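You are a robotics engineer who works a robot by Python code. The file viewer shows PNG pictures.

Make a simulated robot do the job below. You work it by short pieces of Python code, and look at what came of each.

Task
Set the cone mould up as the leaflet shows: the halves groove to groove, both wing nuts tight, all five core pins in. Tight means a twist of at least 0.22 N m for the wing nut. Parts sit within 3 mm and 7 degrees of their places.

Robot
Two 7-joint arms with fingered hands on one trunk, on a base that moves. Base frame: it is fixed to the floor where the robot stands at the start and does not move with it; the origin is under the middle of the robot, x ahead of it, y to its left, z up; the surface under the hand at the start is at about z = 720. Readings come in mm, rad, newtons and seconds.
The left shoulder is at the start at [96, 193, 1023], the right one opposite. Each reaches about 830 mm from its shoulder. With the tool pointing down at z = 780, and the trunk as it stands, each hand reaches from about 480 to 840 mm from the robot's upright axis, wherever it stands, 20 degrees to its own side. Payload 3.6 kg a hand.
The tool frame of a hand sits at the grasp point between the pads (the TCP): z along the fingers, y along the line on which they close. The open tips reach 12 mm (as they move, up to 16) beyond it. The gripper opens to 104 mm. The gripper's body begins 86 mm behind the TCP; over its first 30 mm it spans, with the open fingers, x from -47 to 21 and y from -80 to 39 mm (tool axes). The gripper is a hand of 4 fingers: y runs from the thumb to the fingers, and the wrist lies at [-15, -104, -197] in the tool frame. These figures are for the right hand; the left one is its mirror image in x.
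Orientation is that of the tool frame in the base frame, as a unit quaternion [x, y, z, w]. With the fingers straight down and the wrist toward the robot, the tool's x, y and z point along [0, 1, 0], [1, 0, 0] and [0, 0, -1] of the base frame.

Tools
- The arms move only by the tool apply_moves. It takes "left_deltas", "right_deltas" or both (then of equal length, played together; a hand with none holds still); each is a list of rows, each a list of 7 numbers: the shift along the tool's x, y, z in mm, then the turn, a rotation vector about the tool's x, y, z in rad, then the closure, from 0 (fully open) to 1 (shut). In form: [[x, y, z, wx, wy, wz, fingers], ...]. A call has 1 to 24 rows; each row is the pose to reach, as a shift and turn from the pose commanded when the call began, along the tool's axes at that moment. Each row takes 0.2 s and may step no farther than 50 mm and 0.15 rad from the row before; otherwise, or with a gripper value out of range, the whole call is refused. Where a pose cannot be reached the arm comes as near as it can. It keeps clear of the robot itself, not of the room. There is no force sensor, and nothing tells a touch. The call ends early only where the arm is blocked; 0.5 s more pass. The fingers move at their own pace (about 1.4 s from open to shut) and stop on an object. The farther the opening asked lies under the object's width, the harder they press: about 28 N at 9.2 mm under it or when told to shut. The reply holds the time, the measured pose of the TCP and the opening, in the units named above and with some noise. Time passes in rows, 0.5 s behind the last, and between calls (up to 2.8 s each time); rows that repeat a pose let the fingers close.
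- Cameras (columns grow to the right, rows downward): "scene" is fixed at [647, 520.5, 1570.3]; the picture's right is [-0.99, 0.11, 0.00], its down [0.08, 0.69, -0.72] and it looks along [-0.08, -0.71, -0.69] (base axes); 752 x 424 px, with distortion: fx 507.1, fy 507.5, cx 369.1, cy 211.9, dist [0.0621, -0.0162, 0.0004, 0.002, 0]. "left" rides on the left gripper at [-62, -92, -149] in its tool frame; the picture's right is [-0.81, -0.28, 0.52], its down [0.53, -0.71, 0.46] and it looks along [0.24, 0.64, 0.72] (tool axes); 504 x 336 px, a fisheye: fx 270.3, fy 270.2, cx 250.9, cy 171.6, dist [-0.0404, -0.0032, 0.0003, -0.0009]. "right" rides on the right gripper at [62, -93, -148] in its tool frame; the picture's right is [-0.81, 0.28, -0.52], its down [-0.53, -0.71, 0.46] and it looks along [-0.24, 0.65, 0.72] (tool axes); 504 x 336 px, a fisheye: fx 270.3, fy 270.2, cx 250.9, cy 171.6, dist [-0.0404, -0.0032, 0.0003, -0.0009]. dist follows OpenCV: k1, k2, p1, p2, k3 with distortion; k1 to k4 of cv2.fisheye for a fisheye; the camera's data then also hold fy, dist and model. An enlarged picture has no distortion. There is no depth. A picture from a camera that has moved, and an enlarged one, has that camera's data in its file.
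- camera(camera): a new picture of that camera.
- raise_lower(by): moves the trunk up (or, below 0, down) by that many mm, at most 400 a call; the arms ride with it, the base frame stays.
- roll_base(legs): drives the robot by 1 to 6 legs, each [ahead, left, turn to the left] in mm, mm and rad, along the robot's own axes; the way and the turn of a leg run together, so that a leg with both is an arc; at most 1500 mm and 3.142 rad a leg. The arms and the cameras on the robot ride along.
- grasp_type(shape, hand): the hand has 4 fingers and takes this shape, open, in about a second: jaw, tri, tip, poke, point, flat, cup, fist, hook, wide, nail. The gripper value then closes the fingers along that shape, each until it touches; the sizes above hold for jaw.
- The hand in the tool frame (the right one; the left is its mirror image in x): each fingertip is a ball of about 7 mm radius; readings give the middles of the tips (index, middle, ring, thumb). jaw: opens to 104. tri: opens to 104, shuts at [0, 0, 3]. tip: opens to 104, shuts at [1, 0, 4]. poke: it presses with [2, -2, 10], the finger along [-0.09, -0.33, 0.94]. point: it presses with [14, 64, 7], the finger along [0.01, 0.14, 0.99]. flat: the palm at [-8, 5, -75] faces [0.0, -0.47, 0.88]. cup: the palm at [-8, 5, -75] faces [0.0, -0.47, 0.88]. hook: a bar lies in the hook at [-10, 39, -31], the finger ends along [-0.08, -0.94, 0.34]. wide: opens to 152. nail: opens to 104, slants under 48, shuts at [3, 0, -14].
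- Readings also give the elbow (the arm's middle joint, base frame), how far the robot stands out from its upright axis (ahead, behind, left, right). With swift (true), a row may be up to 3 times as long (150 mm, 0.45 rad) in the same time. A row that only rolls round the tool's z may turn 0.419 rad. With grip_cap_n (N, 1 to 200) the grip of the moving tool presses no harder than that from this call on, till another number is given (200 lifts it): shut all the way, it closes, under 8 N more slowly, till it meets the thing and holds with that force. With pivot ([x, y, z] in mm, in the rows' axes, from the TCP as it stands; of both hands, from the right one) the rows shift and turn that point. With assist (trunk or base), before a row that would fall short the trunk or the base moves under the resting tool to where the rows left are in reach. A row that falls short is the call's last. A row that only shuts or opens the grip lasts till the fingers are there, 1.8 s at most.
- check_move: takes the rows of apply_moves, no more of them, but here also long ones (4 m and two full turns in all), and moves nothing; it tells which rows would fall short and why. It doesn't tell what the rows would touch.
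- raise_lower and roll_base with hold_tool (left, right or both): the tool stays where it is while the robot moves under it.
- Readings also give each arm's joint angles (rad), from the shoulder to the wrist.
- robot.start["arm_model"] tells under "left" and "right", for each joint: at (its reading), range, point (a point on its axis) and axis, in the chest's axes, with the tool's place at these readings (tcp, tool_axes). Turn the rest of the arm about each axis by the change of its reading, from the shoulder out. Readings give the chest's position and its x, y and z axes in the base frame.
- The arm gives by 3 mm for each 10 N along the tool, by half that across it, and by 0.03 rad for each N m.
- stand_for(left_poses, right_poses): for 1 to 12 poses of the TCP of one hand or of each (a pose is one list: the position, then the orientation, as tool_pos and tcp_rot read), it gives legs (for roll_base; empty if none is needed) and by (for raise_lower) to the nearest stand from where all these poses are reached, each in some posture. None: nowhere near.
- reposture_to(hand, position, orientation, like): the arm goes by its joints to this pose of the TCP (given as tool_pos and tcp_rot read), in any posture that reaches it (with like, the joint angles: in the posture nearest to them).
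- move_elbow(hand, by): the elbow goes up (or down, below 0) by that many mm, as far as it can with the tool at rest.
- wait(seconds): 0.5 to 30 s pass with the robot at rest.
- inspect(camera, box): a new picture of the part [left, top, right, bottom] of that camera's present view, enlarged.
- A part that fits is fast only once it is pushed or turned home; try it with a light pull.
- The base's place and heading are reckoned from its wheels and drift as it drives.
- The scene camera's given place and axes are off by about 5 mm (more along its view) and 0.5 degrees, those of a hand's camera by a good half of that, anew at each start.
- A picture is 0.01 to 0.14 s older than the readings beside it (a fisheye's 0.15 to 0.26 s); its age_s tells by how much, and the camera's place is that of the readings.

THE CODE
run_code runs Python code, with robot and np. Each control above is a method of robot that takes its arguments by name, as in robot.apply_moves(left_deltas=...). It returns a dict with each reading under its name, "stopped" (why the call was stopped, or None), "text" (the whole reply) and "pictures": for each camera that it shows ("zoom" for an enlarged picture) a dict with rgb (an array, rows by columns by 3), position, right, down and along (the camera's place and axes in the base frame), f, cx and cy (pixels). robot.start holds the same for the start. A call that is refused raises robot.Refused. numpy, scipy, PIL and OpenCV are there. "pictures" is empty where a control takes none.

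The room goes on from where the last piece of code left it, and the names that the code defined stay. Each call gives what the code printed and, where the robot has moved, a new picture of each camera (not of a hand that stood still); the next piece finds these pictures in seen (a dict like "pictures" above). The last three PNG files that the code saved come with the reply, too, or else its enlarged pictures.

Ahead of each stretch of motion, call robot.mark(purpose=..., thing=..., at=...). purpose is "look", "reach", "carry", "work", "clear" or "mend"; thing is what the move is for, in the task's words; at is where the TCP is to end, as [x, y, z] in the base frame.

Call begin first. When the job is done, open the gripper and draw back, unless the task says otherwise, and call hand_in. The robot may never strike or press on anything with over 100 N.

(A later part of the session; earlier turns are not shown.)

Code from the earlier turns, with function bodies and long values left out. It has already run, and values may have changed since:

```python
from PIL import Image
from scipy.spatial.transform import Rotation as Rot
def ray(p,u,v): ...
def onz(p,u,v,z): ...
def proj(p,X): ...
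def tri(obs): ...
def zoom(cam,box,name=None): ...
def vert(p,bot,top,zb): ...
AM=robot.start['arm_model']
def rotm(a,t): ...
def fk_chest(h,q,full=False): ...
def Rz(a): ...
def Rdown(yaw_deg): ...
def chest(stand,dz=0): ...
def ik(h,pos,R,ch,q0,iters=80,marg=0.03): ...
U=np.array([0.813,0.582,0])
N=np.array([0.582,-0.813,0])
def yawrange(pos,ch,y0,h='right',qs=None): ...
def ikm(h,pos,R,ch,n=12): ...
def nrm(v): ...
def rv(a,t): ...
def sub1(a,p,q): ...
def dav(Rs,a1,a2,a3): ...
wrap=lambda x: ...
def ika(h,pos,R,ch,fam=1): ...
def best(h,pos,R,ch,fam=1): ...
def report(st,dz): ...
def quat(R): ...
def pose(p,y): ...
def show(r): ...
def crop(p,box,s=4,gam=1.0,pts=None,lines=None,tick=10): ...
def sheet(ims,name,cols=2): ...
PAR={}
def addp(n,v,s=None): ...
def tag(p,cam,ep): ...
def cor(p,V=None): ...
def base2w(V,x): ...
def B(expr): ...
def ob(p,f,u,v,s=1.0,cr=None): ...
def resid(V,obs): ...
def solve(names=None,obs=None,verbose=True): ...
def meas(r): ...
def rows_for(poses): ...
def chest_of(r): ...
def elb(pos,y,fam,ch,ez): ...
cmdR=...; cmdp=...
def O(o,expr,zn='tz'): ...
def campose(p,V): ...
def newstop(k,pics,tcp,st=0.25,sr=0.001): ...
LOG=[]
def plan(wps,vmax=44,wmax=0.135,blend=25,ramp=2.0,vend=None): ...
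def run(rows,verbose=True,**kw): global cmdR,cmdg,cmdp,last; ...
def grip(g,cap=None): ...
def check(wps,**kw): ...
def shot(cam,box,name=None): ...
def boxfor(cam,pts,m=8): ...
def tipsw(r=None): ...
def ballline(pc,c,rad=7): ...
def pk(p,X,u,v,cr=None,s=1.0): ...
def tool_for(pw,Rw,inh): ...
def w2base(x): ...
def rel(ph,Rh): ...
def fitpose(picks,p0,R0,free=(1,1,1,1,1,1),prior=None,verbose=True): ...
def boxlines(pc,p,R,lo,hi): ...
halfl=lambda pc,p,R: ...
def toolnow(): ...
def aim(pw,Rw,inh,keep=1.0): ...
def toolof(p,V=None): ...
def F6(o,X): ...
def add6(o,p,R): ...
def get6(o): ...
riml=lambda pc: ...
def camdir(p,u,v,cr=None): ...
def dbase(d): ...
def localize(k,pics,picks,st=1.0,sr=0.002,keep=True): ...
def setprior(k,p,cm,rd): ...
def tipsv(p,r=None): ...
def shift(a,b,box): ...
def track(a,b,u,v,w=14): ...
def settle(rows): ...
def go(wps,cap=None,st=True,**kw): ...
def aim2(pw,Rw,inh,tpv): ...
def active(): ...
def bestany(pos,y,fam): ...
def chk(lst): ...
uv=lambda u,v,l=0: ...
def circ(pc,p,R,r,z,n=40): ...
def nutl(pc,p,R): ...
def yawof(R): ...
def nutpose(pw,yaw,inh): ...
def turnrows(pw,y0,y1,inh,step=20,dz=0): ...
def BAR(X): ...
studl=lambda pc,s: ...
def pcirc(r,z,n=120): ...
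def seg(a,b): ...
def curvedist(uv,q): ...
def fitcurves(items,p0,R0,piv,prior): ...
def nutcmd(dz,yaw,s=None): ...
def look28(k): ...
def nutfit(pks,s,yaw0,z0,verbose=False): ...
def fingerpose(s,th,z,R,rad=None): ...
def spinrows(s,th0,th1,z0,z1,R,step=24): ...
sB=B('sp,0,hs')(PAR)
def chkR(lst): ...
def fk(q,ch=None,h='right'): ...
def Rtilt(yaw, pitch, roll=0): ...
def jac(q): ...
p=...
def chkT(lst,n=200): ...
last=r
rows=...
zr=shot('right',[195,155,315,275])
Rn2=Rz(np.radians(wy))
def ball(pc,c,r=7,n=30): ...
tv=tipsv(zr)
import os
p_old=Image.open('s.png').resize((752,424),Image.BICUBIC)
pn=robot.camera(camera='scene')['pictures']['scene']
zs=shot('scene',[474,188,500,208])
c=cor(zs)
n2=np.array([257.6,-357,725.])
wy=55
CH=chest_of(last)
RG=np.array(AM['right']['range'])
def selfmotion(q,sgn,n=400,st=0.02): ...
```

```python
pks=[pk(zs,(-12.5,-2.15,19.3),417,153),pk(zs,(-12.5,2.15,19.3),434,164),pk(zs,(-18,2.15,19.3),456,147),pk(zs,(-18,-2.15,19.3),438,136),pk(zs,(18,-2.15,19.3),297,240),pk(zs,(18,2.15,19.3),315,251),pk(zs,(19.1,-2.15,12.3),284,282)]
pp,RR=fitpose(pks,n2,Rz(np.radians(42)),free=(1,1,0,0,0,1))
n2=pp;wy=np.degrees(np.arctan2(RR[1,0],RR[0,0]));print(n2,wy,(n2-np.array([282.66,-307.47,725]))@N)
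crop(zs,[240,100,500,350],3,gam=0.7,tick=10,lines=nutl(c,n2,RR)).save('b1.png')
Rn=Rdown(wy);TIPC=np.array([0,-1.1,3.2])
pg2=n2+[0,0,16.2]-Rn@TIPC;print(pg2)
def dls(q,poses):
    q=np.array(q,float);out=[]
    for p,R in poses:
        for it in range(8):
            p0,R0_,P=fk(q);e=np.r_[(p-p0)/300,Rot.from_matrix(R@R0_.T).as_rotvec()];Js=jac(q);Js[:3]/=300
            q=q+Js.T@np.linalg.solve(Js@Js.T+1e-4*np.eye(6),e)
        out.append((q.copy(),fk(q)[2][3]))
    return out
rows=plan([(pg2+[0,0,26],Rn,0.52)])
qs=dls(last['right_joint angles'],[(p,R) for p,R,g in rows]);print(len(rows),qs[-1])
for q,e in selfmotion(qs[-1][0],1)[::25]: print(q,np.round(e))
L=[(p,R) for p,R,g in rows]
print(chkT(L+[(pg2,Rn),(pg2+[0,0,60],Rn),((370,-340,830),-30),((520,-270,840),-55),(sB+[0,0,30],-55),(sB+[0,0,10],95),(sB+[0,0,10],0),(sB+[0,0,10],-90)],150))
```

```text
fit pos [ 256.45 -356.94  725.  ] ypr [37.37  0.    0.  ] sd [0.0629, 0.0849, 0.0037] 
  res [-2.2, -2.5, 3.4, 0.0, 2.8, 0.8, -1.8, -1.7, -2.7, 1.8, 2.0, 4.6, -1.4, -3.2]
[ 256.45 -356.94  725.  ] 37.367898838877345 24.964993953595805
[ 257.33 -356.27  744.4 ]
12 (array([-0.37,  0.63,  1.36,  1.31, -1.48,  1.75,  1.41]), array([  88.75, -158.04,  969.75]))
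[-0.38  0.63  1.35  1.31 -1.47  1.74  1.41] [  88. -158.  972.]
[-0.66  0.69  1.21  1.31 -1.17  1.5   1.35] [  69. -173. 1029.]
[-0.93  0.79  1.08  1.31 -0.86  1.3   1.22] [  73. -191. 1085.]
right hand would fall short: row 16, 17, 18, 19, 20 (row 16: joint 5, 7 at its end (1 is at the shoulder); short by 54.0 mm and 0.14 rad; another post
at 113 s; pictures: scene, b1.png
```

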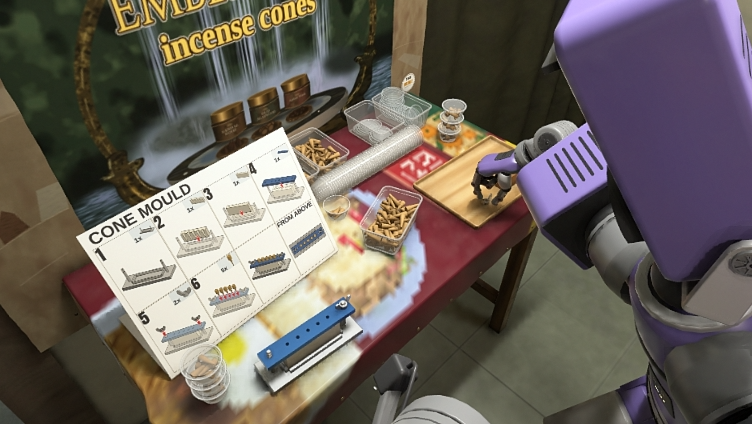

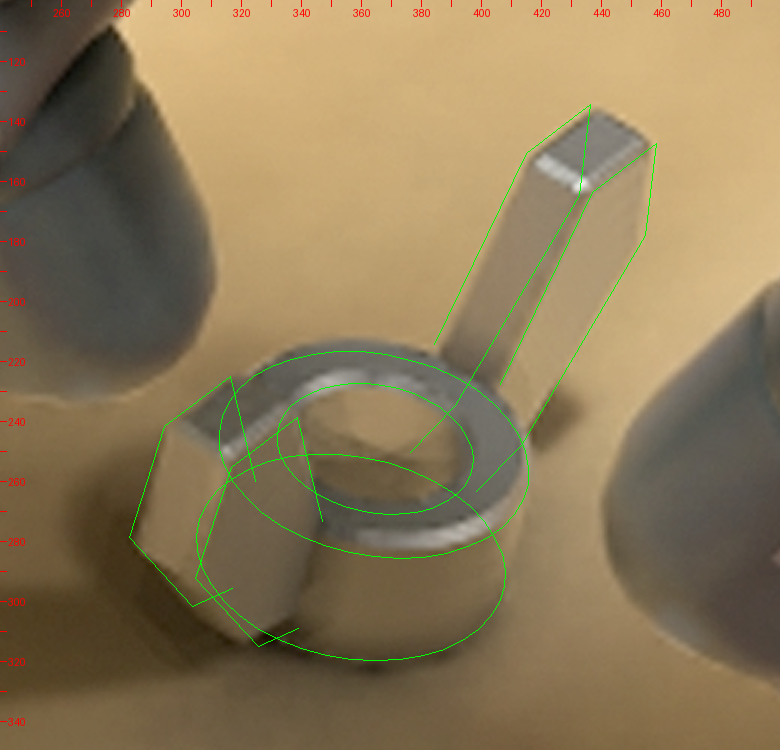

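```python
qn=np.array(last['right_joint angles'])
def simrep(qa,qb,n=25):
    F=[fk(qa+(qb-qa)*s) for s in np.linspace(0,1,n)];P=np.array([f[0] for f in F]);a,b=P[0],P[-1]
    t=np.clip((P-a)@(b-a)/max((b-a)@(b-a),1e-6),0,1);dev=np.linalg.norm(P-a-np.outer(t,b-a),axis=1).max()
    return dev,P[:,2].min(),P,F
out=[]
for yy,dz in [(wy,40),(wy-180,40)]:
  for fam in (1,-1):
    r_=ika('right',pg2+[0,0,dz],Rdown(yy),CH,fam)
    if r_ is None: continue
    Q,E,mg=r_
    k=np.where((mg>0.2)&(E[:,2]>890))[0]
    for i in k[::max(1,len(k)//14)]:
        dev,zm,P,F=simrep(qn,Q[i]);print(round(yy),fam,Q[i],np.round(E[i]),'dev %.0f zmin %.0f'%(dev,zm))
```

```text
37 1 [-0.82  1.93 -1.18  1.33  1.36  1.68  0.03] [ 360. -251. 1123.] dev 314 zmin 746
37 1 [-0.37  1.89 -1.4   1.33  1.16  1.52  0.08] [ 333. -255. 1155.] dev 343 zmin 730
37 1 [ 0.14  1.88 -1.67  1.33  0.95  1.37  0.16] [ 299. -256. 1181.] dev 381 zmin 716
37 1 [ 0.61  1.92 -1.91  1.33  0.72  1.25  0.28] [ 260. -253. 1196.] dev 415 zmin 712
37 1 [ 1.    1.98 -2.06  1.33  0.46  1.16  0.43] [ 218. -247. 1202.] dev 437 zmin 717
37 1 [ 1.31  2.06 -2.13  1.33  0.19  1.1   0.6 ] [ 177. -238. 1197.] dev 452 zmin 731
37 1 [ 1.57  2.14 -2.14  1.33 -0.1   1.1   0.79] [ 139. -227. 1182.] dev 461 zmin 756
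37 1 [ 1.8   2.23 -2.12  1.33 -0.38  1.13  0.97] [ 107. -214. 1157.] dev 467 zmin 762
37 1 [ 2.01  2.3  -2.07  1.33 -0.64  1.22  1.13] [  83. -201. 1125.] dev 473 zmin 765
37 1 [2.07 1.16 2.05 1.33 1.49 1.79 0.01] [ 373. -246. 1098.] dev 449 zmin 777
37 1 [2.46 1.23 1.9  1.33 1.3  1.63 0.04] [ 352. -253. 1134.] dev 477 zmin 777
37 1 [-0.87  0.75  1.16  1.33 -0.96  1.38  1.29] [  66. -183. 1074.] dev 13 zmin 769
37 1 [-0.67  0.69  1.25  1.33 -1.17  1.52  1.37] [  66. -172. 1033.] dev 17 zmin 765
37 1 [-0.48  0.65  1.34  1.33 -1.37  1.68  1.42] [  77. -163.  993.] dev 21 zmin 762
37 -1 [ 0.88  1.96 -2.02  1.33 -2.59 -1.18 -2.77] [ 232. -250. 1201.] dev 499 zmin 684
37 -1 [ 1.94  2.28 -2.09  1.33  2.58 -1.19 -2.06] [  90. -205. 1136.] dev 640 zmin 777
37 -1 [ 2.01  2.3  -2.07  1.33  2.5  -1.22 -2.01] [  83. -201. 1125.] dev 649 zmin 777
37 -1 [ 2.08  2.33 -2.05  1.33  2.42 -1.25 -1.97] [  77. -196. 1113.] dev 658 zmin 777
37 -1 [ 2.14  2.35 -2.03  1.33  2.34 -1.29 -1.92] [  73. -192. 1100.] dev 667 zmin 777
37 -1 [-0.93  0.77  1.14  1.33  2.26 -1.33 -1.88] [  69. -188. 1087.] dev 242 zmin 760
37 -1 [-0.87  0.75  1.16  1.33  2.19 -1.38 -1.85] [  66. -183. 1074.] dev 245 zmin 760
37 -1 [-0.8   0.73  1.19  1.33  2.11 -1.42 -1.82] [  65. -179. 1060.] dev 249 zmin 760
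37 -1 [-0.74  0.71  1.22  1.33  2.04 -1.47 -1.79] [  65. -176. 1047.] dev 252 zmin 759
37 -1 [-0.67  0.69  1.25  1.33  1.98 -1.52 -1.77] [  66. -172. 1033.] dev 256 zmin 759
37 -1 [-0.61  0.67  1.28  1.33  1.91 -1.58 -1.75] [  69. -169. 1019.] dev 260 zmin 759
37 -1 [-0.55  0.66  1.31  1.33  1.84 -1.63 -1.73] [  72. -165. 1006.] dev 264 zmin 759
37 -1 [-0.48  0.65  1.34  1.33  1.78 -1.68 -1.72] [  77. -163.  993.] dev 268 zmin 758
37 -1 [-0.42  0.64  1.37  1.33  1.71 -1.74 -1.71] [  83. -160.  980.] dev 272 zmin 758
37 -1 [-0.36  0.63  1.4   1.33  1.64 -1.79 -1.7 ] [  90. -158.  968.] dev 277 zmin 758
-143 1 [-0.36  2.36 -1.07  2.05 -2.3   0.15  0.52] [ 444. -186. 1230.] dev 318 zmin 634
-143 1 [-0.18  2.3  -1.11  2.05 -2.    0.28  0.13] [ 409. -200. 1248.] dev 336 zmin 642
-143 1 [ 0.02  2.24 -1.17  2.05 -1.92  0.43 -0.04] [ 370. -211. 1260.] dev 352 zmin 651
-143 1 [ 0.25  2.19 -1.25  2.05 -1.91  0.57 -0.15] [ 330. -221. 1265.] dev 369 zmin 663
-143 1 [ 0.5   2.15 -1.35  2.05 -1.92  0.72 -0.23] [ 288. -227. 1263.] dev 388 zmin 677
-143 1 [ 0.76  2.13 -1.48  2.05 -1.95  0.86 -0.31] [ 248. -231. 1254.] dev 408 zmin 697
-143 1 [ 1.03  2.12 -1.61  2.05 -1.99  1.   -0.38] [ 209. -232. 1239.] dev 429 zmin 723
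-143 1 [ 1.31  2.14 -1.74  2.05 -2.03  1.14 -0.46] [ 172. -230. 1218.] dev 448 zmin 755
-143 1 [ 1.56  2.17 -1.86  2.05 -2.09  1.28 -0.54] [ 140. -225. 1192.] dev 465 zmin 765
-143 1 [ 1.79  2.22 -1.95  2.05 -2.15  1.41 -0.62] [ 113. -217. 1161.] dev 479 zmin 765
-143 1 [ 2.    2.27 -2.01  2.05 -2.22  1.54 -0.71] [  92. -207. 1126.] dev 491 zmin 766
-143 1 [ 2.2   2.34 -2.06  2.05 -2.31  1.65 -0.81] [  77. -194. 1089.] dev 503 zmin 767
-143 1 [2.45 0.64 2.08 2.05 2.11 0.21 2.58] [ 501. -154. 1178.] dev 458 zmin 777
-143 1 [-0.95  0.8   1.09  2.05 -2.31  1.65 -0.81] [  77. -194. 1089.] dev 50 zmin 777
-143 1 [-0.77  0.73  1.06  2.05 -2.41  1.76 -0.92] [  69. -180. 1050.] dev 39 zmin 776
-143 -1 [-0.36  2.36 -1.07  2.05  0.84 -0.15 -2.62] [ 444. -186. 1230.] dev 436 zmin 663
-143 -1 [ 1.03  2.12 -1.61  2.05  1.16 -1.    2.76] [ 209. -232. 1239.] dev 595 zmin 745
-143 -1 [ 1.31  2.14 -1.74  2.05  1.11 -1.14  2.68] [ 172. -230. 1218.] dev 622 zmin 774
-143 -1 [ 1.56  2.17 -1.86  2.05  1.05 -1.28  2.61] [ 140. -225. 1192.] dev 647 zmin 777
-143 -1 [ 1.79  2.22 -1.95  2.05  0.99 -1.41  2.52] [ 113. -217. 1161.] dev 670 zmin 777
-143 -1 [ 2.    2.27 -2.01  2.05  0.92 -1.54  2.43] [  92. -207. 1126.] dev 690 zmin 777
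-143 -1 [ 2.2   2.34 -2.06  2.05  0.83 -1.65  2.34] [  77. -194. 1089.] dev 709 zmin 777
-143 -1 [ 1.36  0.23  1.77  2.05 -1.06 -1.27  0.26] [483. -46. 907.] dev 311 zmin 777
-143 -1 [ 1.5   0.26  1.83  2.05 -1.11 -1.13  0.18] [508. -55. 940.] dev 317 zmin 777
-143 -1 [ 1.65  0.3   1.89  2.05 -1.16 -0.99  0.11] [526. -67. 976.] dev 324 zmin 777
-143 -1 [ 1.79  0.35  1.95  2.05 -1.2  -0.85  0.03] [ 537.  -80. 1014.] dev 333 zmin 777
-143 -1 [ 1.93  0.4   1.99  2.05 -1.22 -0.71 -0.04] [ 542.  -96. 1053.] dev 343 zmin 777
-143 -1 [ 2.07  0.47  2.03  2.05 -1.23 -0.56 -0.13] [ 539. -112. 1091.] dev 354 zmin 777
-143 -1 [ 2.22  0.53  2.06  2.05 -1.22 -0.42 -0.24] [ 529. -129. 1128.] dev 367 zmin 777
-143 -1 [ 2.37  0.6   2.08  2.05 -1.14 -0.27 -0.41] [ 512. -146. 1163.] dev 383 zmin 777
-143 -1 [ 2.53  0.67  2.09  2.05 -0.81 -0.14 -0.83] [ 489. -163. 1193.] dev 407 zmin 777
-143 -1 [ 2.69  0.74  2.08  2.05  0.4  -0.11 -2.13] [ 461. -179. 1219.] dev 445 zmin 777
-143 -1 [-0.86  0.77  1.07  2.05  0.79 -1.71  2.28] [  72. -187. 1070.] dev 313 zmin 777
at 113 s; pictures: none, as the robot has not moved
```

```python
robot.mark(purpose='reach',thing='second wing nut',at=[257,-356,744])
r=go([(pg2+[0,0,19],Rn,0.5)],cap=30)
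zs=shot('scene',[470,180,506,210]);c=cor(zs)
tp,tR=meas(r);tv=np.array(r['right_fingertips'])@tR.T+tp
crop(zs,[100,0,650,421],2.5,gam=0.7,tick=10,lines=nutl(c,n2,RR)+[ball(c,tv[0]),ball(c,tv[3])]).save('b1.png')
```

```text
t 115.7 pos [ 257.9 -355.2  762.4] err [ 0.57  1.07 -1.  ] rot err [0.0027, 0.0009, 0.0047] open 50.4 g 0.5
  tips [[0.1, 33.1, 3.9], [-8.8, -3.9, -47.1], [-25.3, -7.1, -56.6], [-0.1, -33.1, 3.4]] q [-0.387, 0.635, 1.319, 1.288, -1.456, 1.712, 1.388] elbow [89.6, -160.1, 972.0] chest z 1128.9
Traceback (most recent call last):
  File "code109", line 6, in <module>
    crop(zs,[100,0,650,421],2.5,gam=0.7,tick=10,lines=nutl(c,n2,RR)+[ball(c,tv[0]),ball(c,tv[3])]).save('b1.png')
    ~~~~^^^^^^^^^^^^^^^^^^^^^^^^^^^^^^^^^^^^^^^^^^^^^^^^^^^^^^^^^^^^^^^^^^^^^^^^^^^^^^^^^^^^^^^^^^
  File "code15", line 7, in crop
    c=cv2.warpAffine(im,M,((r_-l)*s,(b-t)*s),flags=cv2.INTER_CUBIC)
cv2.error: OpenCV(4.12.0) :-1: error: (-5:Bad argument) in function 'warpAffine'
> Overload resolution failed:
>  - Can't parse 'dsize'. Sequence item with index 0 has a wrong type
>  - Can't parse 'dsize'. Sequence item with index 0 has a wrong type
at 116 s; pictures: scene, right, 324_zoom.png
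```

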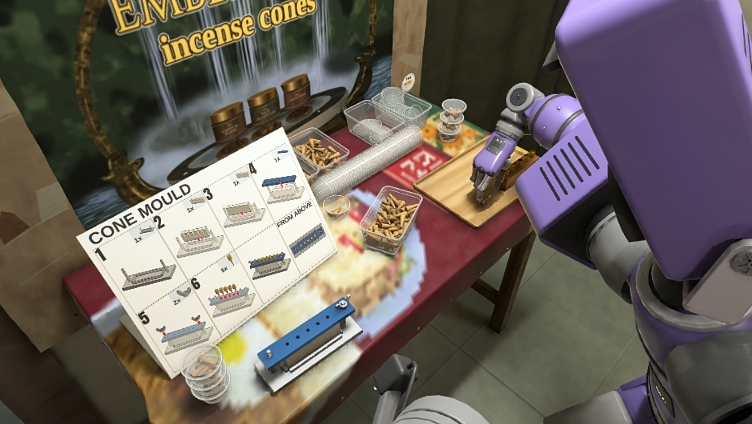

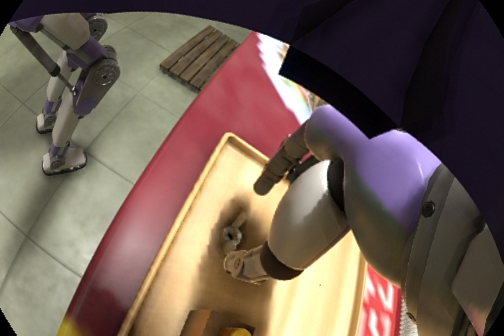

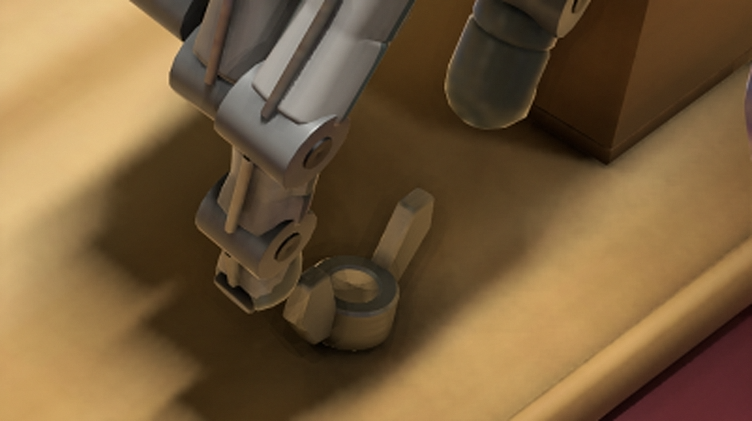

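```python
zr=shot('right',[200,165,295,285]);cr_=cor(zr);tv2=tipsv(zr);print(tv,tv2,toolof(zr,PAR)[0])
crop(zs,[150,0,600,380],3,gam=0.7,tick=10,lines=nutl(c,n2,RR)+[ball(c,tv2[0]),ball(c,tv2[3])]).save('b1.png')
H,W=zr['rgb'].shape[:2];print(H,W)
crop(zr,[60,0,W-60,H],3,gam=0.7,tick=10,lines=nutl(cr_,n2,RR)+[ball(cr_,tv2[0]),ball(cr_,tv2[3])]).save('b2.png')
```

```text
[[ 284.05 -334.9   758.53]
 [ 260.23 -364.68  809.47]
 [ 267.78 -379.72  818.93]
 [ 231.75 -375.48  758.97]] [[ 282.98 -336.76  760.11]
 [ 259.17 -366.53  811.06]
 [ 266.72 -381.58  820.51]
 [ 230.67 -377.33  760.57]] [ 256.83 -357.06  763.99]
504 504
at 116 s; pictures: b1.png, b2.png
```

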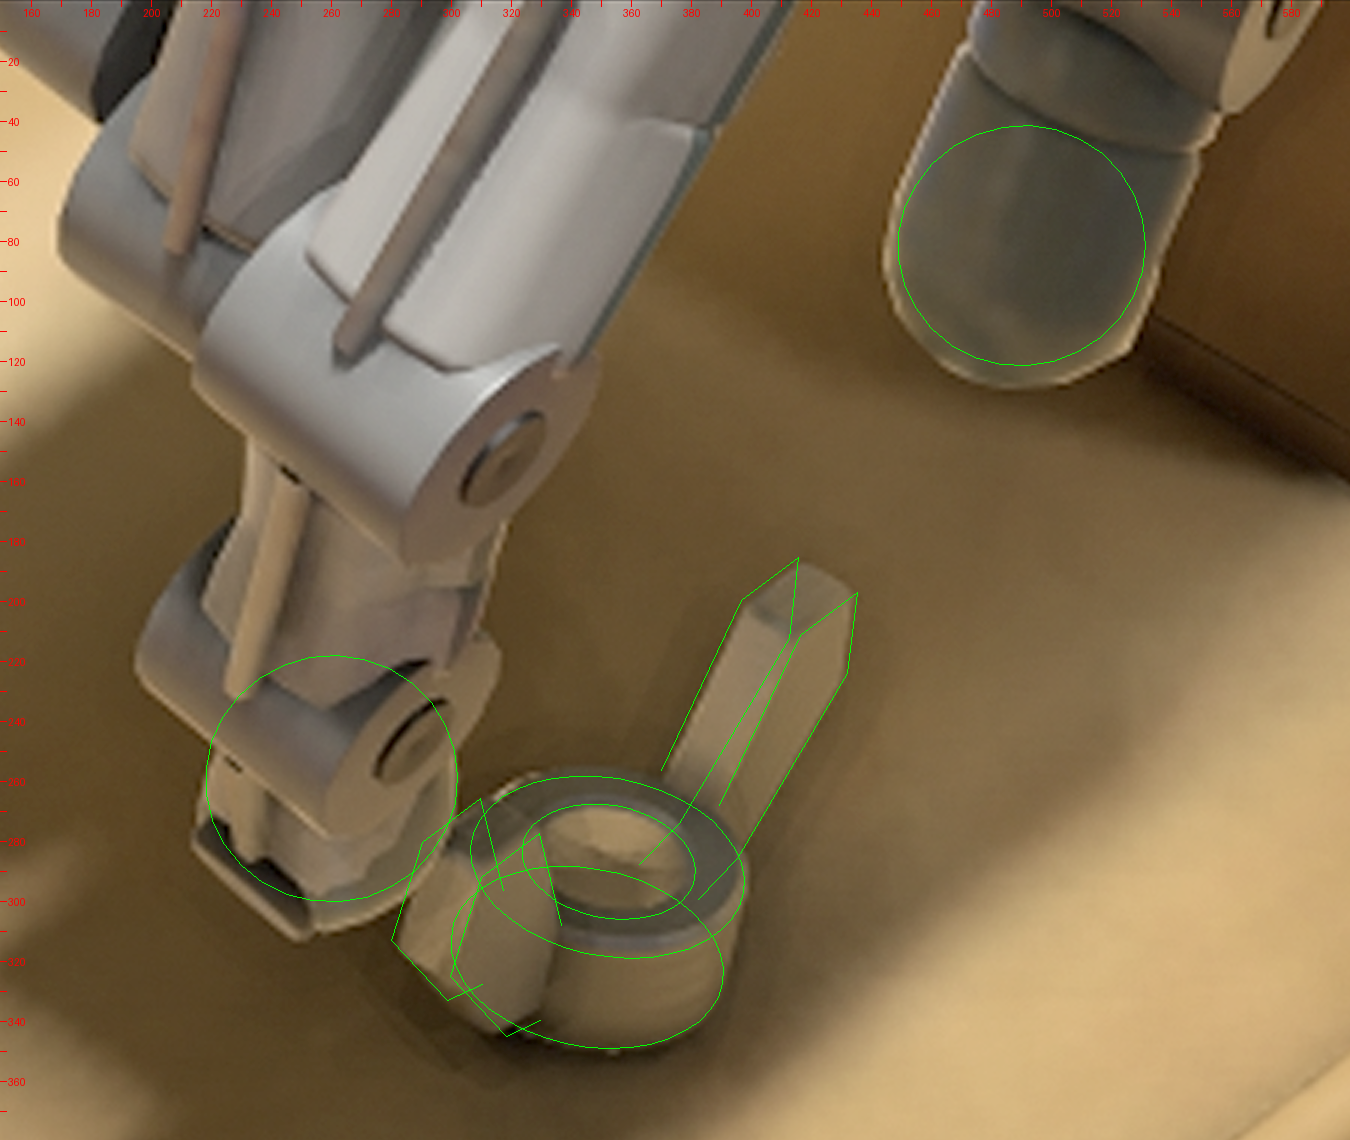

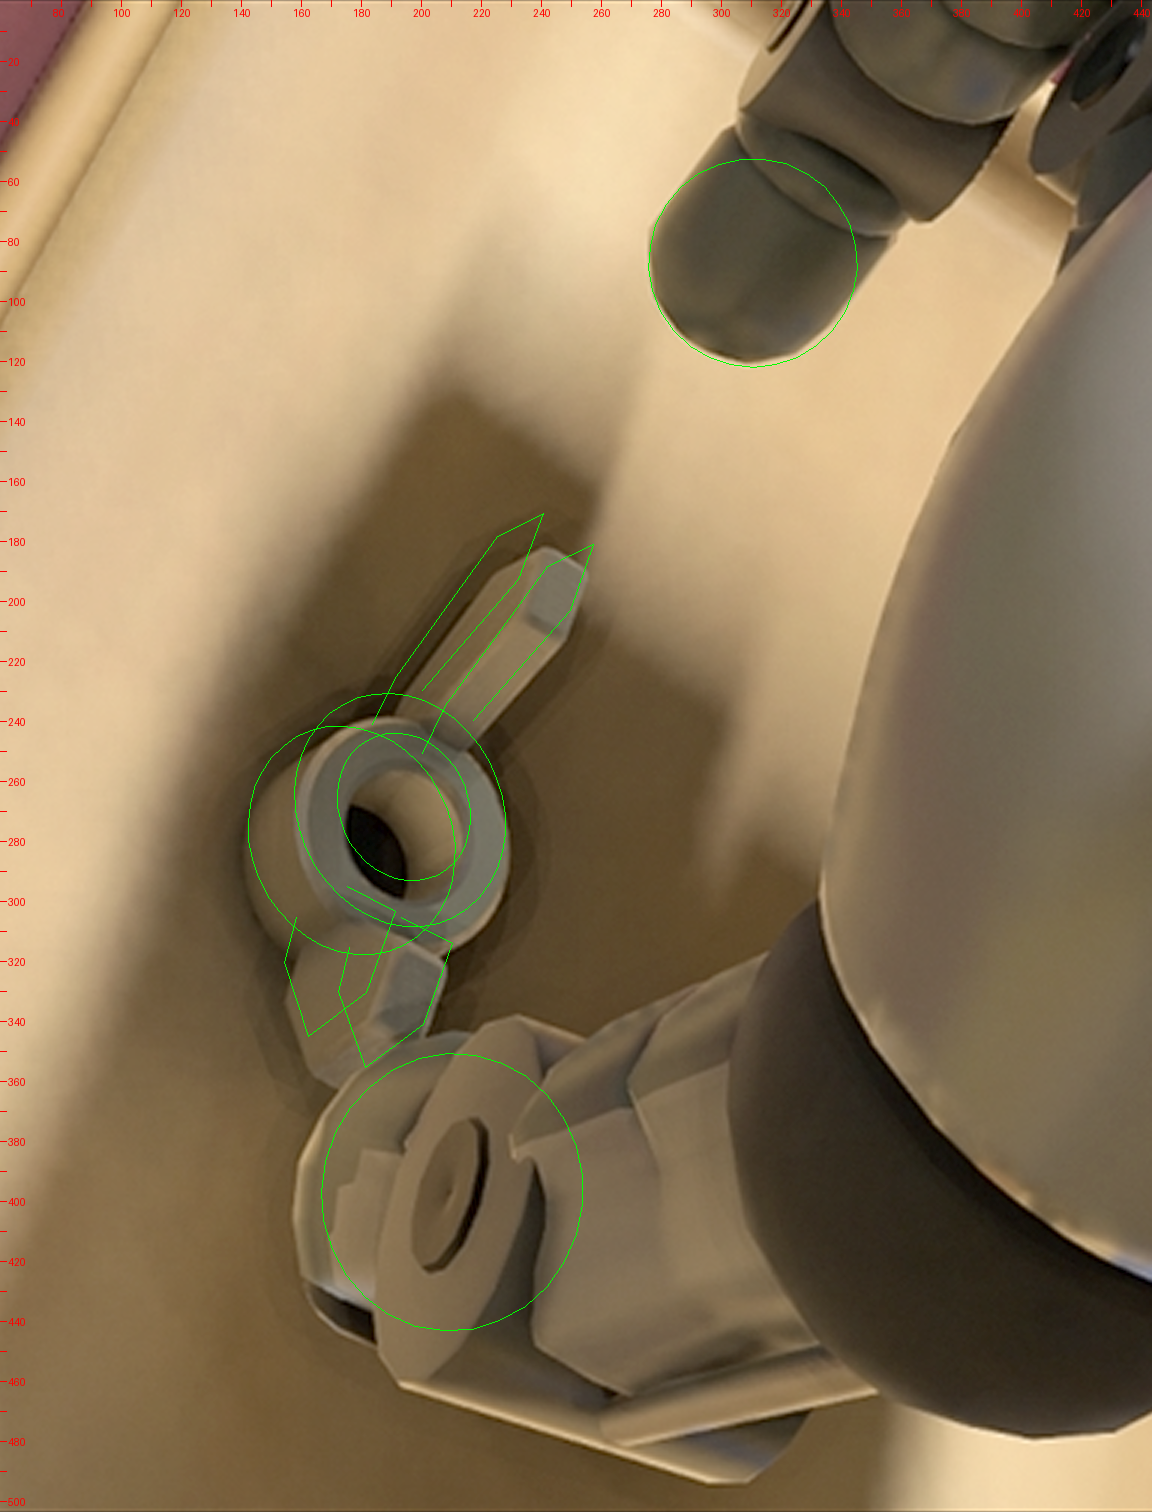

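```python
def inhand(pic,pks,p0,R0,free,prior=None,verbose=False):
    p,R=fitpose(pks,p0,R0,free=free,prior=prior,verbose=verbose);tp,tR=toolof(pic,PAR)
    return tR.T@(p-tp),tR.T@R,p,R
pks=[pk(zr,(0,0,7.9),194.5,277),pk(zr,(15.25,0,19.3),245,200),pk(zr,(-15.25,0,19.3),196,333)]
for dz in (0,1,2):
    a,b,p_,R_=inhand(zr,pks,n2+[0,0,dz],RR,(1,1,0,0,0,1));print(dz,a,p_,np.degrees(np.arctan2(R_[1,0],R_[0,0])))
robot.mark(purpose='reach',thing='second wing nut',at=[257,-357,744])
tg=np.array([*n2[:2],744.8])+Rn@np.array([0,0.5,0])
print(tg,cmdp)
```

```text
0 [-0.52 -2.25 38.98] [ 255.32 -358.75  725.  ] 36.61204593684839
1 [-0.15 -2.78 37.98] [ 254.67 -358.78  726.  ] 36.55032835537456
2 [ 0.22 -3.31 36.98] [ 254.03 -358.81  727.  ] 36.48795829995287
[ 256.85 -356.63  744.8 ] [ 257.33 -356.27  763.4 ]
at 116 s; pictures: none, as the robot has not moved
```

```python
tg=cmdp+Rn@np.array([-0.3,-2.0,18.5])
rows=plan([(tg,Rn,0.5)],vmax=12)
rows+=[(tg,Rn,0.8),(tg,Rn,0.8)]
r=run(rows,grip_cap_n=10)
zr=shot('right',[205,165,295,265]);zs=shot('scene',[470,183,506,210])
H,W=zr['rgb'].shape[:2]
crop(zr,[40,0,W-40,H],2,gam=0.7,tick=10).save('b2.png');crop(zs,[150,0,600,380],2,gam=0.7,tick=10).save('b1.png')
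```

```text
t 118.2 pos [ 256.5 -356.4  745. ] err [0.58 1.32 0.1 ] rot err [0.0027, 0.0009, 0.0011] open 35.0 g 0.8
  tips [[-0.1, 22.8, 2.8], [-8.3, -4.1, -54.7], [-24.5, -5.6, -63.4], [-0.4, -24.3, 2.7]] q [-0.367, 0.634, 1.281, 1.248, -1.471, 1.684, 1.347] elbow [91.8, -157.0, 970.8] chest z 1128.8
at 118 s; pictures: scene, right, b2.png, b1.png
```

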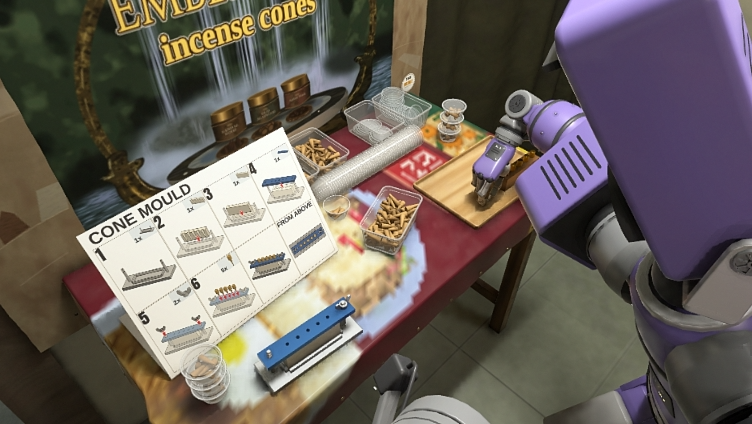

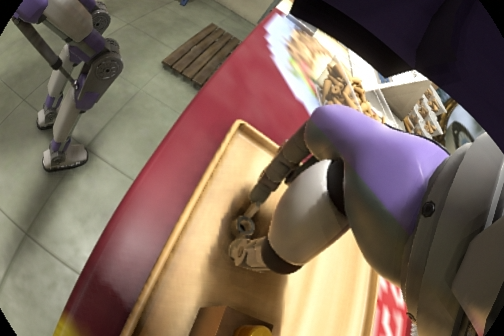

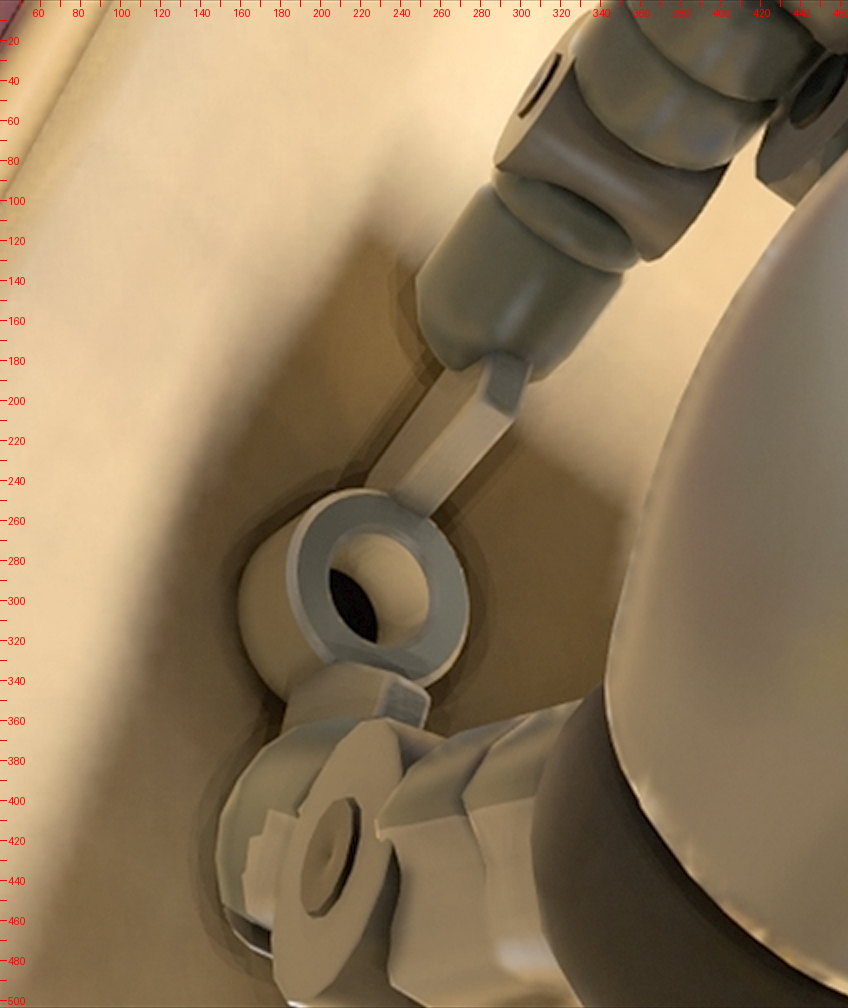

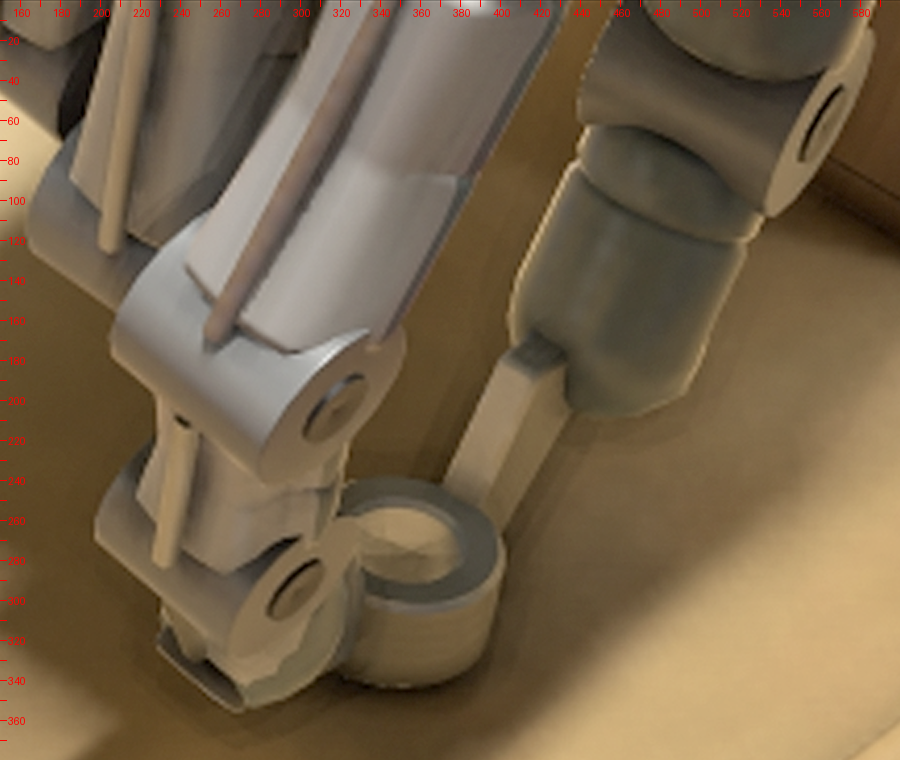

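```python
yB=52;RB=Rdown(yB)
hB=sB+[0,0,12+19.7]+RB@np.array([-5,0.7,0])
wps=[(cmdp+[3,2,45],Rn,0.8),((380,-320,835),40,0.8),((520,-240,850),45,0.8),(hB+[-25,-30,12],RB,0.8),(hB,RB,0.8)]
rows=settle(plan(wps,blend=40));print(len(rows))
L=[(p,R) for p,R,g in rows][1::2]+[(hB,RB)]+[(sB+[0,0,10],y) for y in (40,130,220,235,130,38)]
t=chkT(L);print(t)
if t.startswith('every'):
    robot.mark(purpose='carry',thing='second wing nut',at=[766,48,812])
    r=run(rows)
    zr=shot('right',[205,175,285,265]);zs=shot('scene',[248,322,298,372])
    H,W=zr['rgb'].shape[:2]
    crop(zr,[40,0,W-40,H],2,gam=0.7,tick=10,lines=studl(cor(zr),sB)).save('b2.png');crop(zs,[150,0,600,421],2,gam=0.7,tick=10,lines=studl(cor(zs),sB)).save('b1.png')
```

```text
20
right hand would fall short: row 14, 15, 16 (row 14: joint 5, 7 at its end (1 is at the shoulder); short by 2.0 mm and 2.653 rad; another posture of the arm reaches the last pose; with assist the robo
at 118 s; pictures: scene
```

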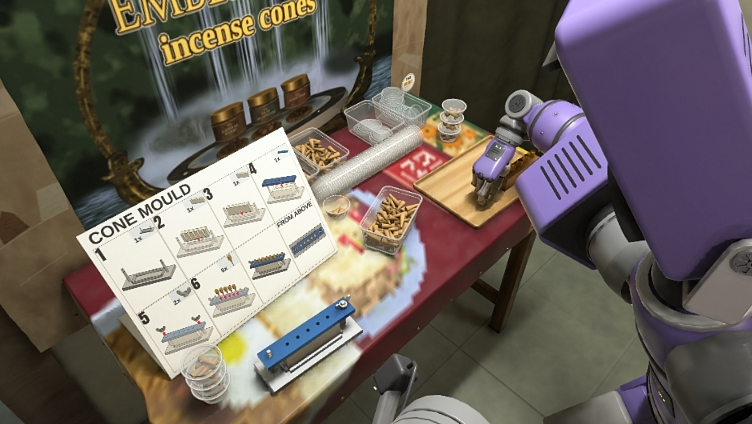

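```python
def rows_for(poses):
    out=[];prev=np.zeros(3)
    for p,R,g in poses:
        v=Rot.from_matrix(cmdR.T@R).as_rotvec();a=np.linalg.norm(v)
        if a>1e-6:
            c=[v*(1+2*np.pi*k/a) for k in (-1,0,1)];v=min(c,key=lambda x:np.linalg.norm(x-prev))
        prev=v;out.append(list(map(float,np.r_[cmdR.T@(np.array(p,float)-cmdp),v,g])))
    return out
t=chkT(L);print(t)
if t.startswith('every'):
    robot.mark(purpose='carry',thing='second wing nut',at=[766,48,812])
    r=run(rows)
    zr=shot('right',[205,175,285,265]);zs=shot('scene',[248,322,298,372])
    H,W=zr['rgb'].shape[:2]
    crop(zr,[40,0,W-40,H],2,gam=0.7,tick=10,lines=studl(cor(zr),sB)).save('b2.png');crop(zs,[150,0,600,421],2,gam=0.7,tick=10,lines=studl(cor(zs),sB)).save('b1.png')
```

```text
right hand would fall short: row 14, 16 (row 14: joint 6 at its end (1 is at the shoulder); short by 4.0 mm and 1.117 rad; another posture of the arm reaches the last pose; with assist the robot looks
at 118 s; pictures: scene
```

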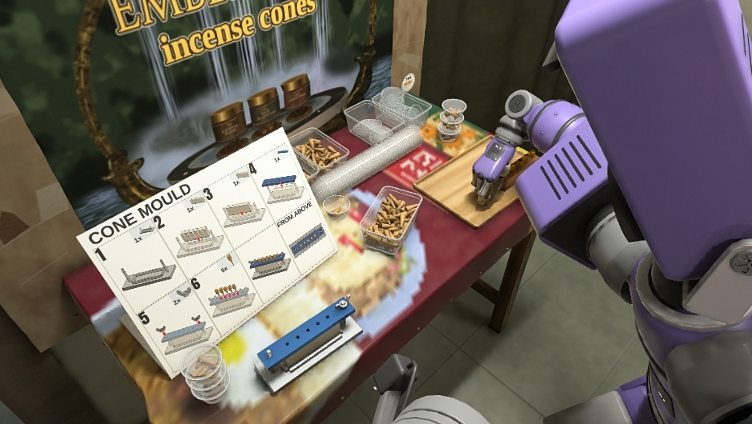

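```python
qa=np.array(LOG[25][3]['right_joint angles']);qb=np.array(LOG[26][3]['right_joint angles'])
dev,zm,P,F=simrep(qa,qb,11);print('old',dev,zm);print(np.round(np.c_[P@U,P@N,P[:,2]]))
for nm in ('st1','st4','rd'): print(nm,globals()[nm]['time'],globals()[nm]['right_joint angles'],globals()[nm]['right_tool_pos'])
qn=np.array(last['right_joint angles'])
for P1,y1 in [((590,-90,880),45),((560,-130,880),40),((620,-40,880),50)]:
    rows=plan([(cmdp+[3,2,45],Rn,0.8),((380,-320,835),40,0.8),((500,-230,860),40,0.8),(P1,y1,0.8)],blend=40)
    q1,e1=dls(qn,[(p,R) for p,R,g in rows])[-1];print(P1,q1,np.round(e1))
    for yy in (30,50,80):
        Q,E,mg=ika('right',np.r_[hB[:2],870],Rdown(yy),CH,-1)
        k=np.where((mg>0.3)&(E[:,2]>950)&(E[:,1]<-60)&(Q[:,0]>0.5)&(Q[:,1]>0))[0]
        for i in k[::max(1,len(k)//5)]:
            dev,zm,P,F=simrep(q1,Q[i]);print('   ',yy,Q[i],np.round(E[i]),'dev %.0f zmin %.0f nmax %.0f'%(dev,zm,(P@N).max()))
```

```text
old 120.9040890273107 724.288565142361
[[538. 415. 837.]
 [499. 446. 805.]
 [453. 473. 777.]
 [400. 495. 755.]
 [341. 510. 738.]
 [279. 519. 728.]
 [215. 521. 724.]
 [150. 514. 727.]
 [ 86. 499. 737.]
 [ 26. 476. 754.]
 [-29. 445. 776.]]
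st1 3.0 [1.81, 0.979, -0.513, 2.286, -1.915, 1.958, -2.196] [658.6, 22.1, 964.4]
st4 12.2 [-0.227, 0.611, 1.319, 1.382, 1.028, -1.045, -0.204] [297.4, -492.6, 759.1]
rd 3.0 [1.81, 0.979, -0.513, 2.286, -1.915, 1.958, -2.196] [658.6, 22.1, 964.4]
(590, -90, 880) [-0.08  1.28  0.66  2.13 -1.5   1.11  2.69] [ 251. -255. 1045.]
    30 [ 1.29  0.74 -0.53  1.78  0.98 -1.37  0.07] [ 453. -150.  957.] dev 226 zmin 870 nmax 576
    30 [ 2.35  0.97 -2.04  1.78  1.4  -0.66  0.4 ] [ 469. -191. 1149.] dev 166 zmin 870 nmax 417
    30 [ 2.13  1.01 -1.73  1.78  1.33 -0.8   0.35] [ 464. -198. 1113.] dev 160 zmin 870 nmax 417
    30 [ 1.88  1.01 -1.41  1.78  1.26 -0.93  0.3 ] [ 459. -198. 1076.] dev 165 zmin 870 nmax 456
    30 [ 1.65  0.97 -1.1   1.78  1.18 -1.06  0.25] [ 456. -192. 1039.] dev 179 zmin 870 nmax 496
    30 [ 1.47  0.9  -0.84  1.78  1.11 -1.19  0.18] [ 454. -179. 1004.] dev 197 zmin 870 nmax 532
    30 [ 1.34  0.8  -0.63  1.78  1.03 -1.31  0.11] [ 453. -161.  972.] dev 216 zmin 870 nmax 562
    50 [ 1.34  0.72 -0.52  1.62  1.22 -1.39 -0.37] [ 464. -145.  964.] dev 241 zmin 868 nmax 610
    50 [ 2.39  0.93 -2.11  1.62  1.96 -0.62 -0.39] [ 477. -184. 1157.] dev 155 zmin 868 nmax 417
    50 [ 2.09  0.99 -1.68  1.62  1.73 -0.81 -0.31] [ 470. -193. 1107.] dev 155 zmin 870 nmax 455
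    50 [ 1.76  0.96 -1.22  1.62  1.54 -1.01 -0.29] [ 465. -190. 1055.] dev 177 zmin 870 nmax 516
    50 [ 1.5   0.87 -0.83  1.62  1.38 -1.2  -0.32] [ 463. -173. 1007.] dev 209 zmin 870 nmax 567
    80 [ 1.49  0.64 -0.58  1.32  1.47 -1.59 -0.98] [ 497. -122.  983.] dev 272 zmin 840 nmax 668
    80 [ 2.34  0.8  -2.11  1.32  2.47 -0.94 -1.25] [ 507. -154. 1152.] dev 119 zmin 823 nmax 460
    80 [ 2.12  0.85 -1.74  1.32  2.19 -1.06 -1.12] [ 501. -164. 1112.] dev 143 zmin 837 nmax 518
    80 [ 1.89  0.85 -1.35  1.32  1.95 -1.21 -1.03] [ 497. -164. 1070.] dev 184 zmin 843 nmax 571
    80 [ 1.68  0.79 -0.99  1.32  1.74 -1.37 -0.98] [ 495. -152. 1030.] dev 225 zmin 844 nmax 617
    80 [ 1.53  0.68 -0.67  1.32  1.53 -1.53 -0.97] [ 496. -131.  994.] dev 261 zmin 842 nmax 656
(560, -130, 880) [-0.15  1.1   0.85  2.14 -1.53  1.25  2.64] [ 209. -239. 1012.]
    30 [ 1.29  0.74 -0.53  1.78  0.98 -1.37  0.07] [ 453. -150.  957.] dev 232 zmin 870 nmax 574
    30 [ 2.35  0.97 -2.04  1.78  1.4  -0.66  0.4 ] [ 469. -191. 1149.] dev 205 zmin 870 nmax 432
    30 [ 2.13  1.01 -1.73  1.78  1.33 -0.8   0.35] [ 464. -198. 1113.] dev 192 zmin 870 nmax 432
    30 [ 1.88  1.01 -1.41  1.78  1.26 -0.93  0.3 ] [ 459. -198. 1076.] dev 190 zmin 870 nmax 438
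    30 [ 1.65  0.97 -1.1   1.78  1.18 -1.06  0.25] [ 456. -192. 1039.] dev 197 zmin 870 nmax 484
    30 [ 1.47  0.9  -0.84  1.78  1.11 -1.19  0.18] [ 454. -179. 1004.] dev 209 zmin 870 nmax 524
    30 [ 1.34  0.8  -0.63  1.78  1.03 -1.31  0.11] [ 453. -161.  972.] dev 224 zmin 870 nmax 559
    50 [ 1.34  0.72 -0.52  1.62  1.22 -1.39 -0.37] [ 464. -145.  964.] dev 244 zmin 869 nmax 608
    50 [ 2.39  0.93 -2.11  1.62  1.96 -0.62 -0.39] [ 477. -184. 1157.] dev 193 zmin 870 nmax 432
    50 [ 2.09  0.99 -1.68  1.62  1.73 -0.81 -0.31] [ 470. -193. 1107.] dev 183 zmin 870 nmax 435
    50 [ 1.76  0.96 -1.22  1.62  1.54 -1.01 -0.29] [ 465. -190. 1055.] dev 193 zmin 870 nmax 503
    50 [ 1.5   0.87 -0.83  1.62  1.38 -1.2  -0.32] [ 463. -173. 1007.] dev 217 zmin 870 nmax 561
    80 [ 1.49  0.64 -0.58  1.32  1.47 -1.59 -0.98] [ 497. -122.  983.] dev 268 zmin 843 nmax 665
    80 [ 2.34  0.8  -2.11  1.32  2.47 -0.94 -1.25] [ 507. -154. 1152.] dev 149 zmin 832 nmax 438
    80 [ 2.12  0.85 -1.74  1.32  2.19 -1.06 -1.12] [ 501. -164. 1112.] dev 162 zmin 844 nmax 499
    80 [ 1.89  0.85 -1.35  1.32  1.95 -1.21 -1.03] [ 497. -164. 1070.] dev 190 zmin 849 nmax 558
    80 [ 1.68  0.79 -0.99  1.32  1.74 -1.37 -0.98] [ 495. -152. 1030.] dev 226 zmin 849 nmax 609
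    80 [ 1.53  0.68 -0.67  1.32  1.53 -1.53 -0.97] [ 496. -131.  994.] dev 258 zmin 845 nmax 652
(620, -40, 880) [-0.02  1.62  0.41  2.12 -1.38  0.8   2.74] [ 311. -261. 1125.]
    30 [ 1.29  0.74 -0.53  1.78  0.98 -1.37  0.07] [ 453. -150.  957.] dev 226 zmin 870 nmax 593
    30 [ 2.35  0.97 -2.04  1.78  1.4  -0.66  0.4 ] [ 469. -191. 1149.] dev 98 zmin 870 nmax 418
    30 [ 2.13  1.01 -1.73  1.78  1.33 -0.8   0.35] [ 464. -198. 1113.] dev 115 zmin 870 nmax 462
    30 [ 1.88  1.01 -1.41  1.78  1.26 -0.93  0.3 ] [ 459. -198. 1076.] dev 140 zmin 870 nmax 499
    30 [ 1.65  0.97 -1.1   1.78  1.18 -1.06  0.25] [ 456. -192. 1039.] dev 166 zmin 870 nmax 530
    30 [ 1.47  0.9  -0.84  1.78  1.11 -1.19  0.18] [ 454. -179. 1004.] dev 191 zmin 870 nmax 558
    30 [ 1.34  0.8  -0.63  1.78  1.03 -1.31  0.11] [ 453. -161.  972.] dev 215 zmin 870 nmax 582
    50 [ 1.34  0.72 -0.52  1.62  1.22 -1.39 -0.37] [ 464. -145.  964.] dev 249 zmin 863 nmax 625
    50 [ 2.39  0.93 -2.11  1.62  1.96 -0.62 -0.39] [ 477. -184. 1157.] dev 92 zmin 861 nmax 445
    50 [ 2.09  0.99 -1.68  1.62  1.73 -0.81 -0.31] [ 470. -193. 1107.] dev 127 zmin 867 nmax 504
    50 [ 1.76  0.96 -1.22  1.62  1.54 -1.01 -0.29] [ 465. -190. 1055.] dev 172 zmin 867 nmax 553
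    50 [ 1.5   0.87 -0.83  1.62  1.38 -1.2  -0.32] [ 463. -173. 1007.] dev 213 zmin 866 nmax 592
    80 [ 1.49  0.64 -0.58  1.32  1.47 -1.59 -0.98] [ 497. -122.  983.] dev 295 zmin 832 nmax 684
    80 [ 2.34  0.8  -2.11  1.32  2.47 -0.94 -1.25] [ 507. -154. 1152.] dev 110 zmin 802 nmax 518
    80 [ 2.12  0.85 -1.74  1.32  2.19 -1.06 -1.12] [ 501. -164. 1112.] dev 160 zmin 819 nmax 566
    80 [ 1.89  0.85 -1.35  1.32  1.95 -1.21 -1.03] [ 497. -164. 1070.] dev 207 zmin 829 nmax 608
    80 [ 1.68  0.79 -0.99  1.32  1.74 -1.37 -0.98] [ 495. -152. 1030.] dev 248 zmin 832 nmax 644
    80 [ 1.53  0.68 -0.67  1.32  1.53 -1.53 -0.97] [ 496. -131.  994.] dev 284 zmin 832 nmax 675
at 118 s; pictures: none, as the robot has not moved
```

```python
robot.mark(purpose='carry',thing='second wing nut',at=[766,48,812])
P1=np.array([615,-50,880.])
r=go([(cmdp+[3,2,45],Rn,0.8),((380,-320,835),40,0.8),((505,-215,862),44,0.8),(P1,50,0.8)],blend=40,st=False)
q1=np.array(r['right_joint angles']);CH=chest_of(r)
for yy in (35,45):
    Q,E,mg=ika('right',np.r_[hB[:2],862],Rdown(yy),CH,-1)
    k=np.where((mg>0.3)&(E[:,2]>1030)&(E[:,1]<-60)&(Q[:,0]>0.5)&(Q[:,1]>0))[0]
    for i in k[::max(1,len(k)//6)]:
        dev,zm,P,F=simrep(q1,Q[i]);print('   ',yy,Q[i],np.round(E[i]),'dev %.0f zmin %.0f nmax %.0f'%(dev,zm,(P@N).max()))
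```

```text
t 121.5 pos [615.2 -50.4 879.2] err [ 0.2 -0.4 -0.8] rot err [-0.0038, 0.0014, -0.0042] open 34.7 g 0.8
  tips [[-0.1, 22.8, 2.8], [-7.2, -2.8, -57.8], [-25.2, -5.2, -64.8], [0.0, -22.9, 2.4]] q [-0.065, 1.552, 0.485, 2.11, -1.396, 0.866, 2.707] elbow [300.0, -259.5, 1109.4] chest z 1128.7
    35 [ 2.4   0.94 -2.15  1.74  1.54 -0.57  0.22] [ 474. -186. 1160.] dev 106 zmin 862 nmax 411
    35 [ 2.31  0.97 -2.01  1.74  1.5  -0.63  0.21] [ 470. -191. 1142.] dev 108 zmin 862 nmax 417
    35 [ 2.2   1.   -1.86  1.74  1.45 -0.7   0.2 ] [ 467. -195. 1125.] dev 114 zmin 862 nmax 440
    35 [ 2.08  1.01 -1.7   1.74  1.41 -0.77  0.19] [ 464. -197. 1107.] dev 122 zmin 862 nmax 462
    35 [ 1.96  1.01 -1.54  1.74  1.37 -0.84  0.17] [ 462. -198. 1089.] dev 133 zmin 862 nmax 482
    35 [ 1.84  1.01 -1.38  1.74  1.33 -0.91  0.15] [ 459. -197. 1071.] dev 145 zmin 862 nmax 500
    35 [ 1.73  0.99 -1.23  1.74  1.29 -0.97  0.13] [ 457. -194. 1053.] dev 158 zmin 862 nmax 517
    35 [ 1.62  0.96 -1.08  1.74  1.25 -1.04  0.1 ] [ 455. -190. 1035.] dev 170 zmin 862 nmax 533
    45 [ 2.46  0.9  -2.24  1.66  1.91 -0.52 -0.23] [ 479. -179. 1171.] dev 102 zmin 857 nmax 411
    45 [ 2.37  0.94 -2.12  1.66  1.82 -0.58 -0.2 ] [ 476. -185. 1155.] dev 103 zmin 859 nmax 420
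    45 [ 2.28  0.97 -1.98  1.66  1.74 -0.65 -0.17] [ 473. -190. 1138.] dev 108 zmin 860 nmax 442
    45 [ 2.17  0.99 -1.83  1.66  1.68 -0.71 -0.16] [ 470. -193. 1121.] dev 116 zmin 861 nmax 464
    45 [ 2.06  1.   -1.67  1.66  1.62 -0.78 -0.15] [ 467. -195. 1104.] dev 127 zmin 862 nmax 484
    45 [ 1.95  1.   -1.52  1.66  1.56 -0.85 -0.15] [ 465. -195. 1086.] dev 139 zmin 862 nmax 503
    45 [ 1.83  0.99 -1.36  1.66  1.5  -0.91 -0.15] [ 463. -194. 1069.] dev 152 zmin 862 nmax 520
    45 [ 1.73  0.97 -1.21  1.66  1.45 -0.98 -0.16] [ 461. -191. 1052.] dev 166 zmin 862 nmax 537
    45 [ 1.63  0.95 -1.07  1.66  1.4  -1.05 -0.17] [ 459. -187. 1035.] dev 180 zmin 862 nmax 552
at 122 s; pictures: scene, right
```

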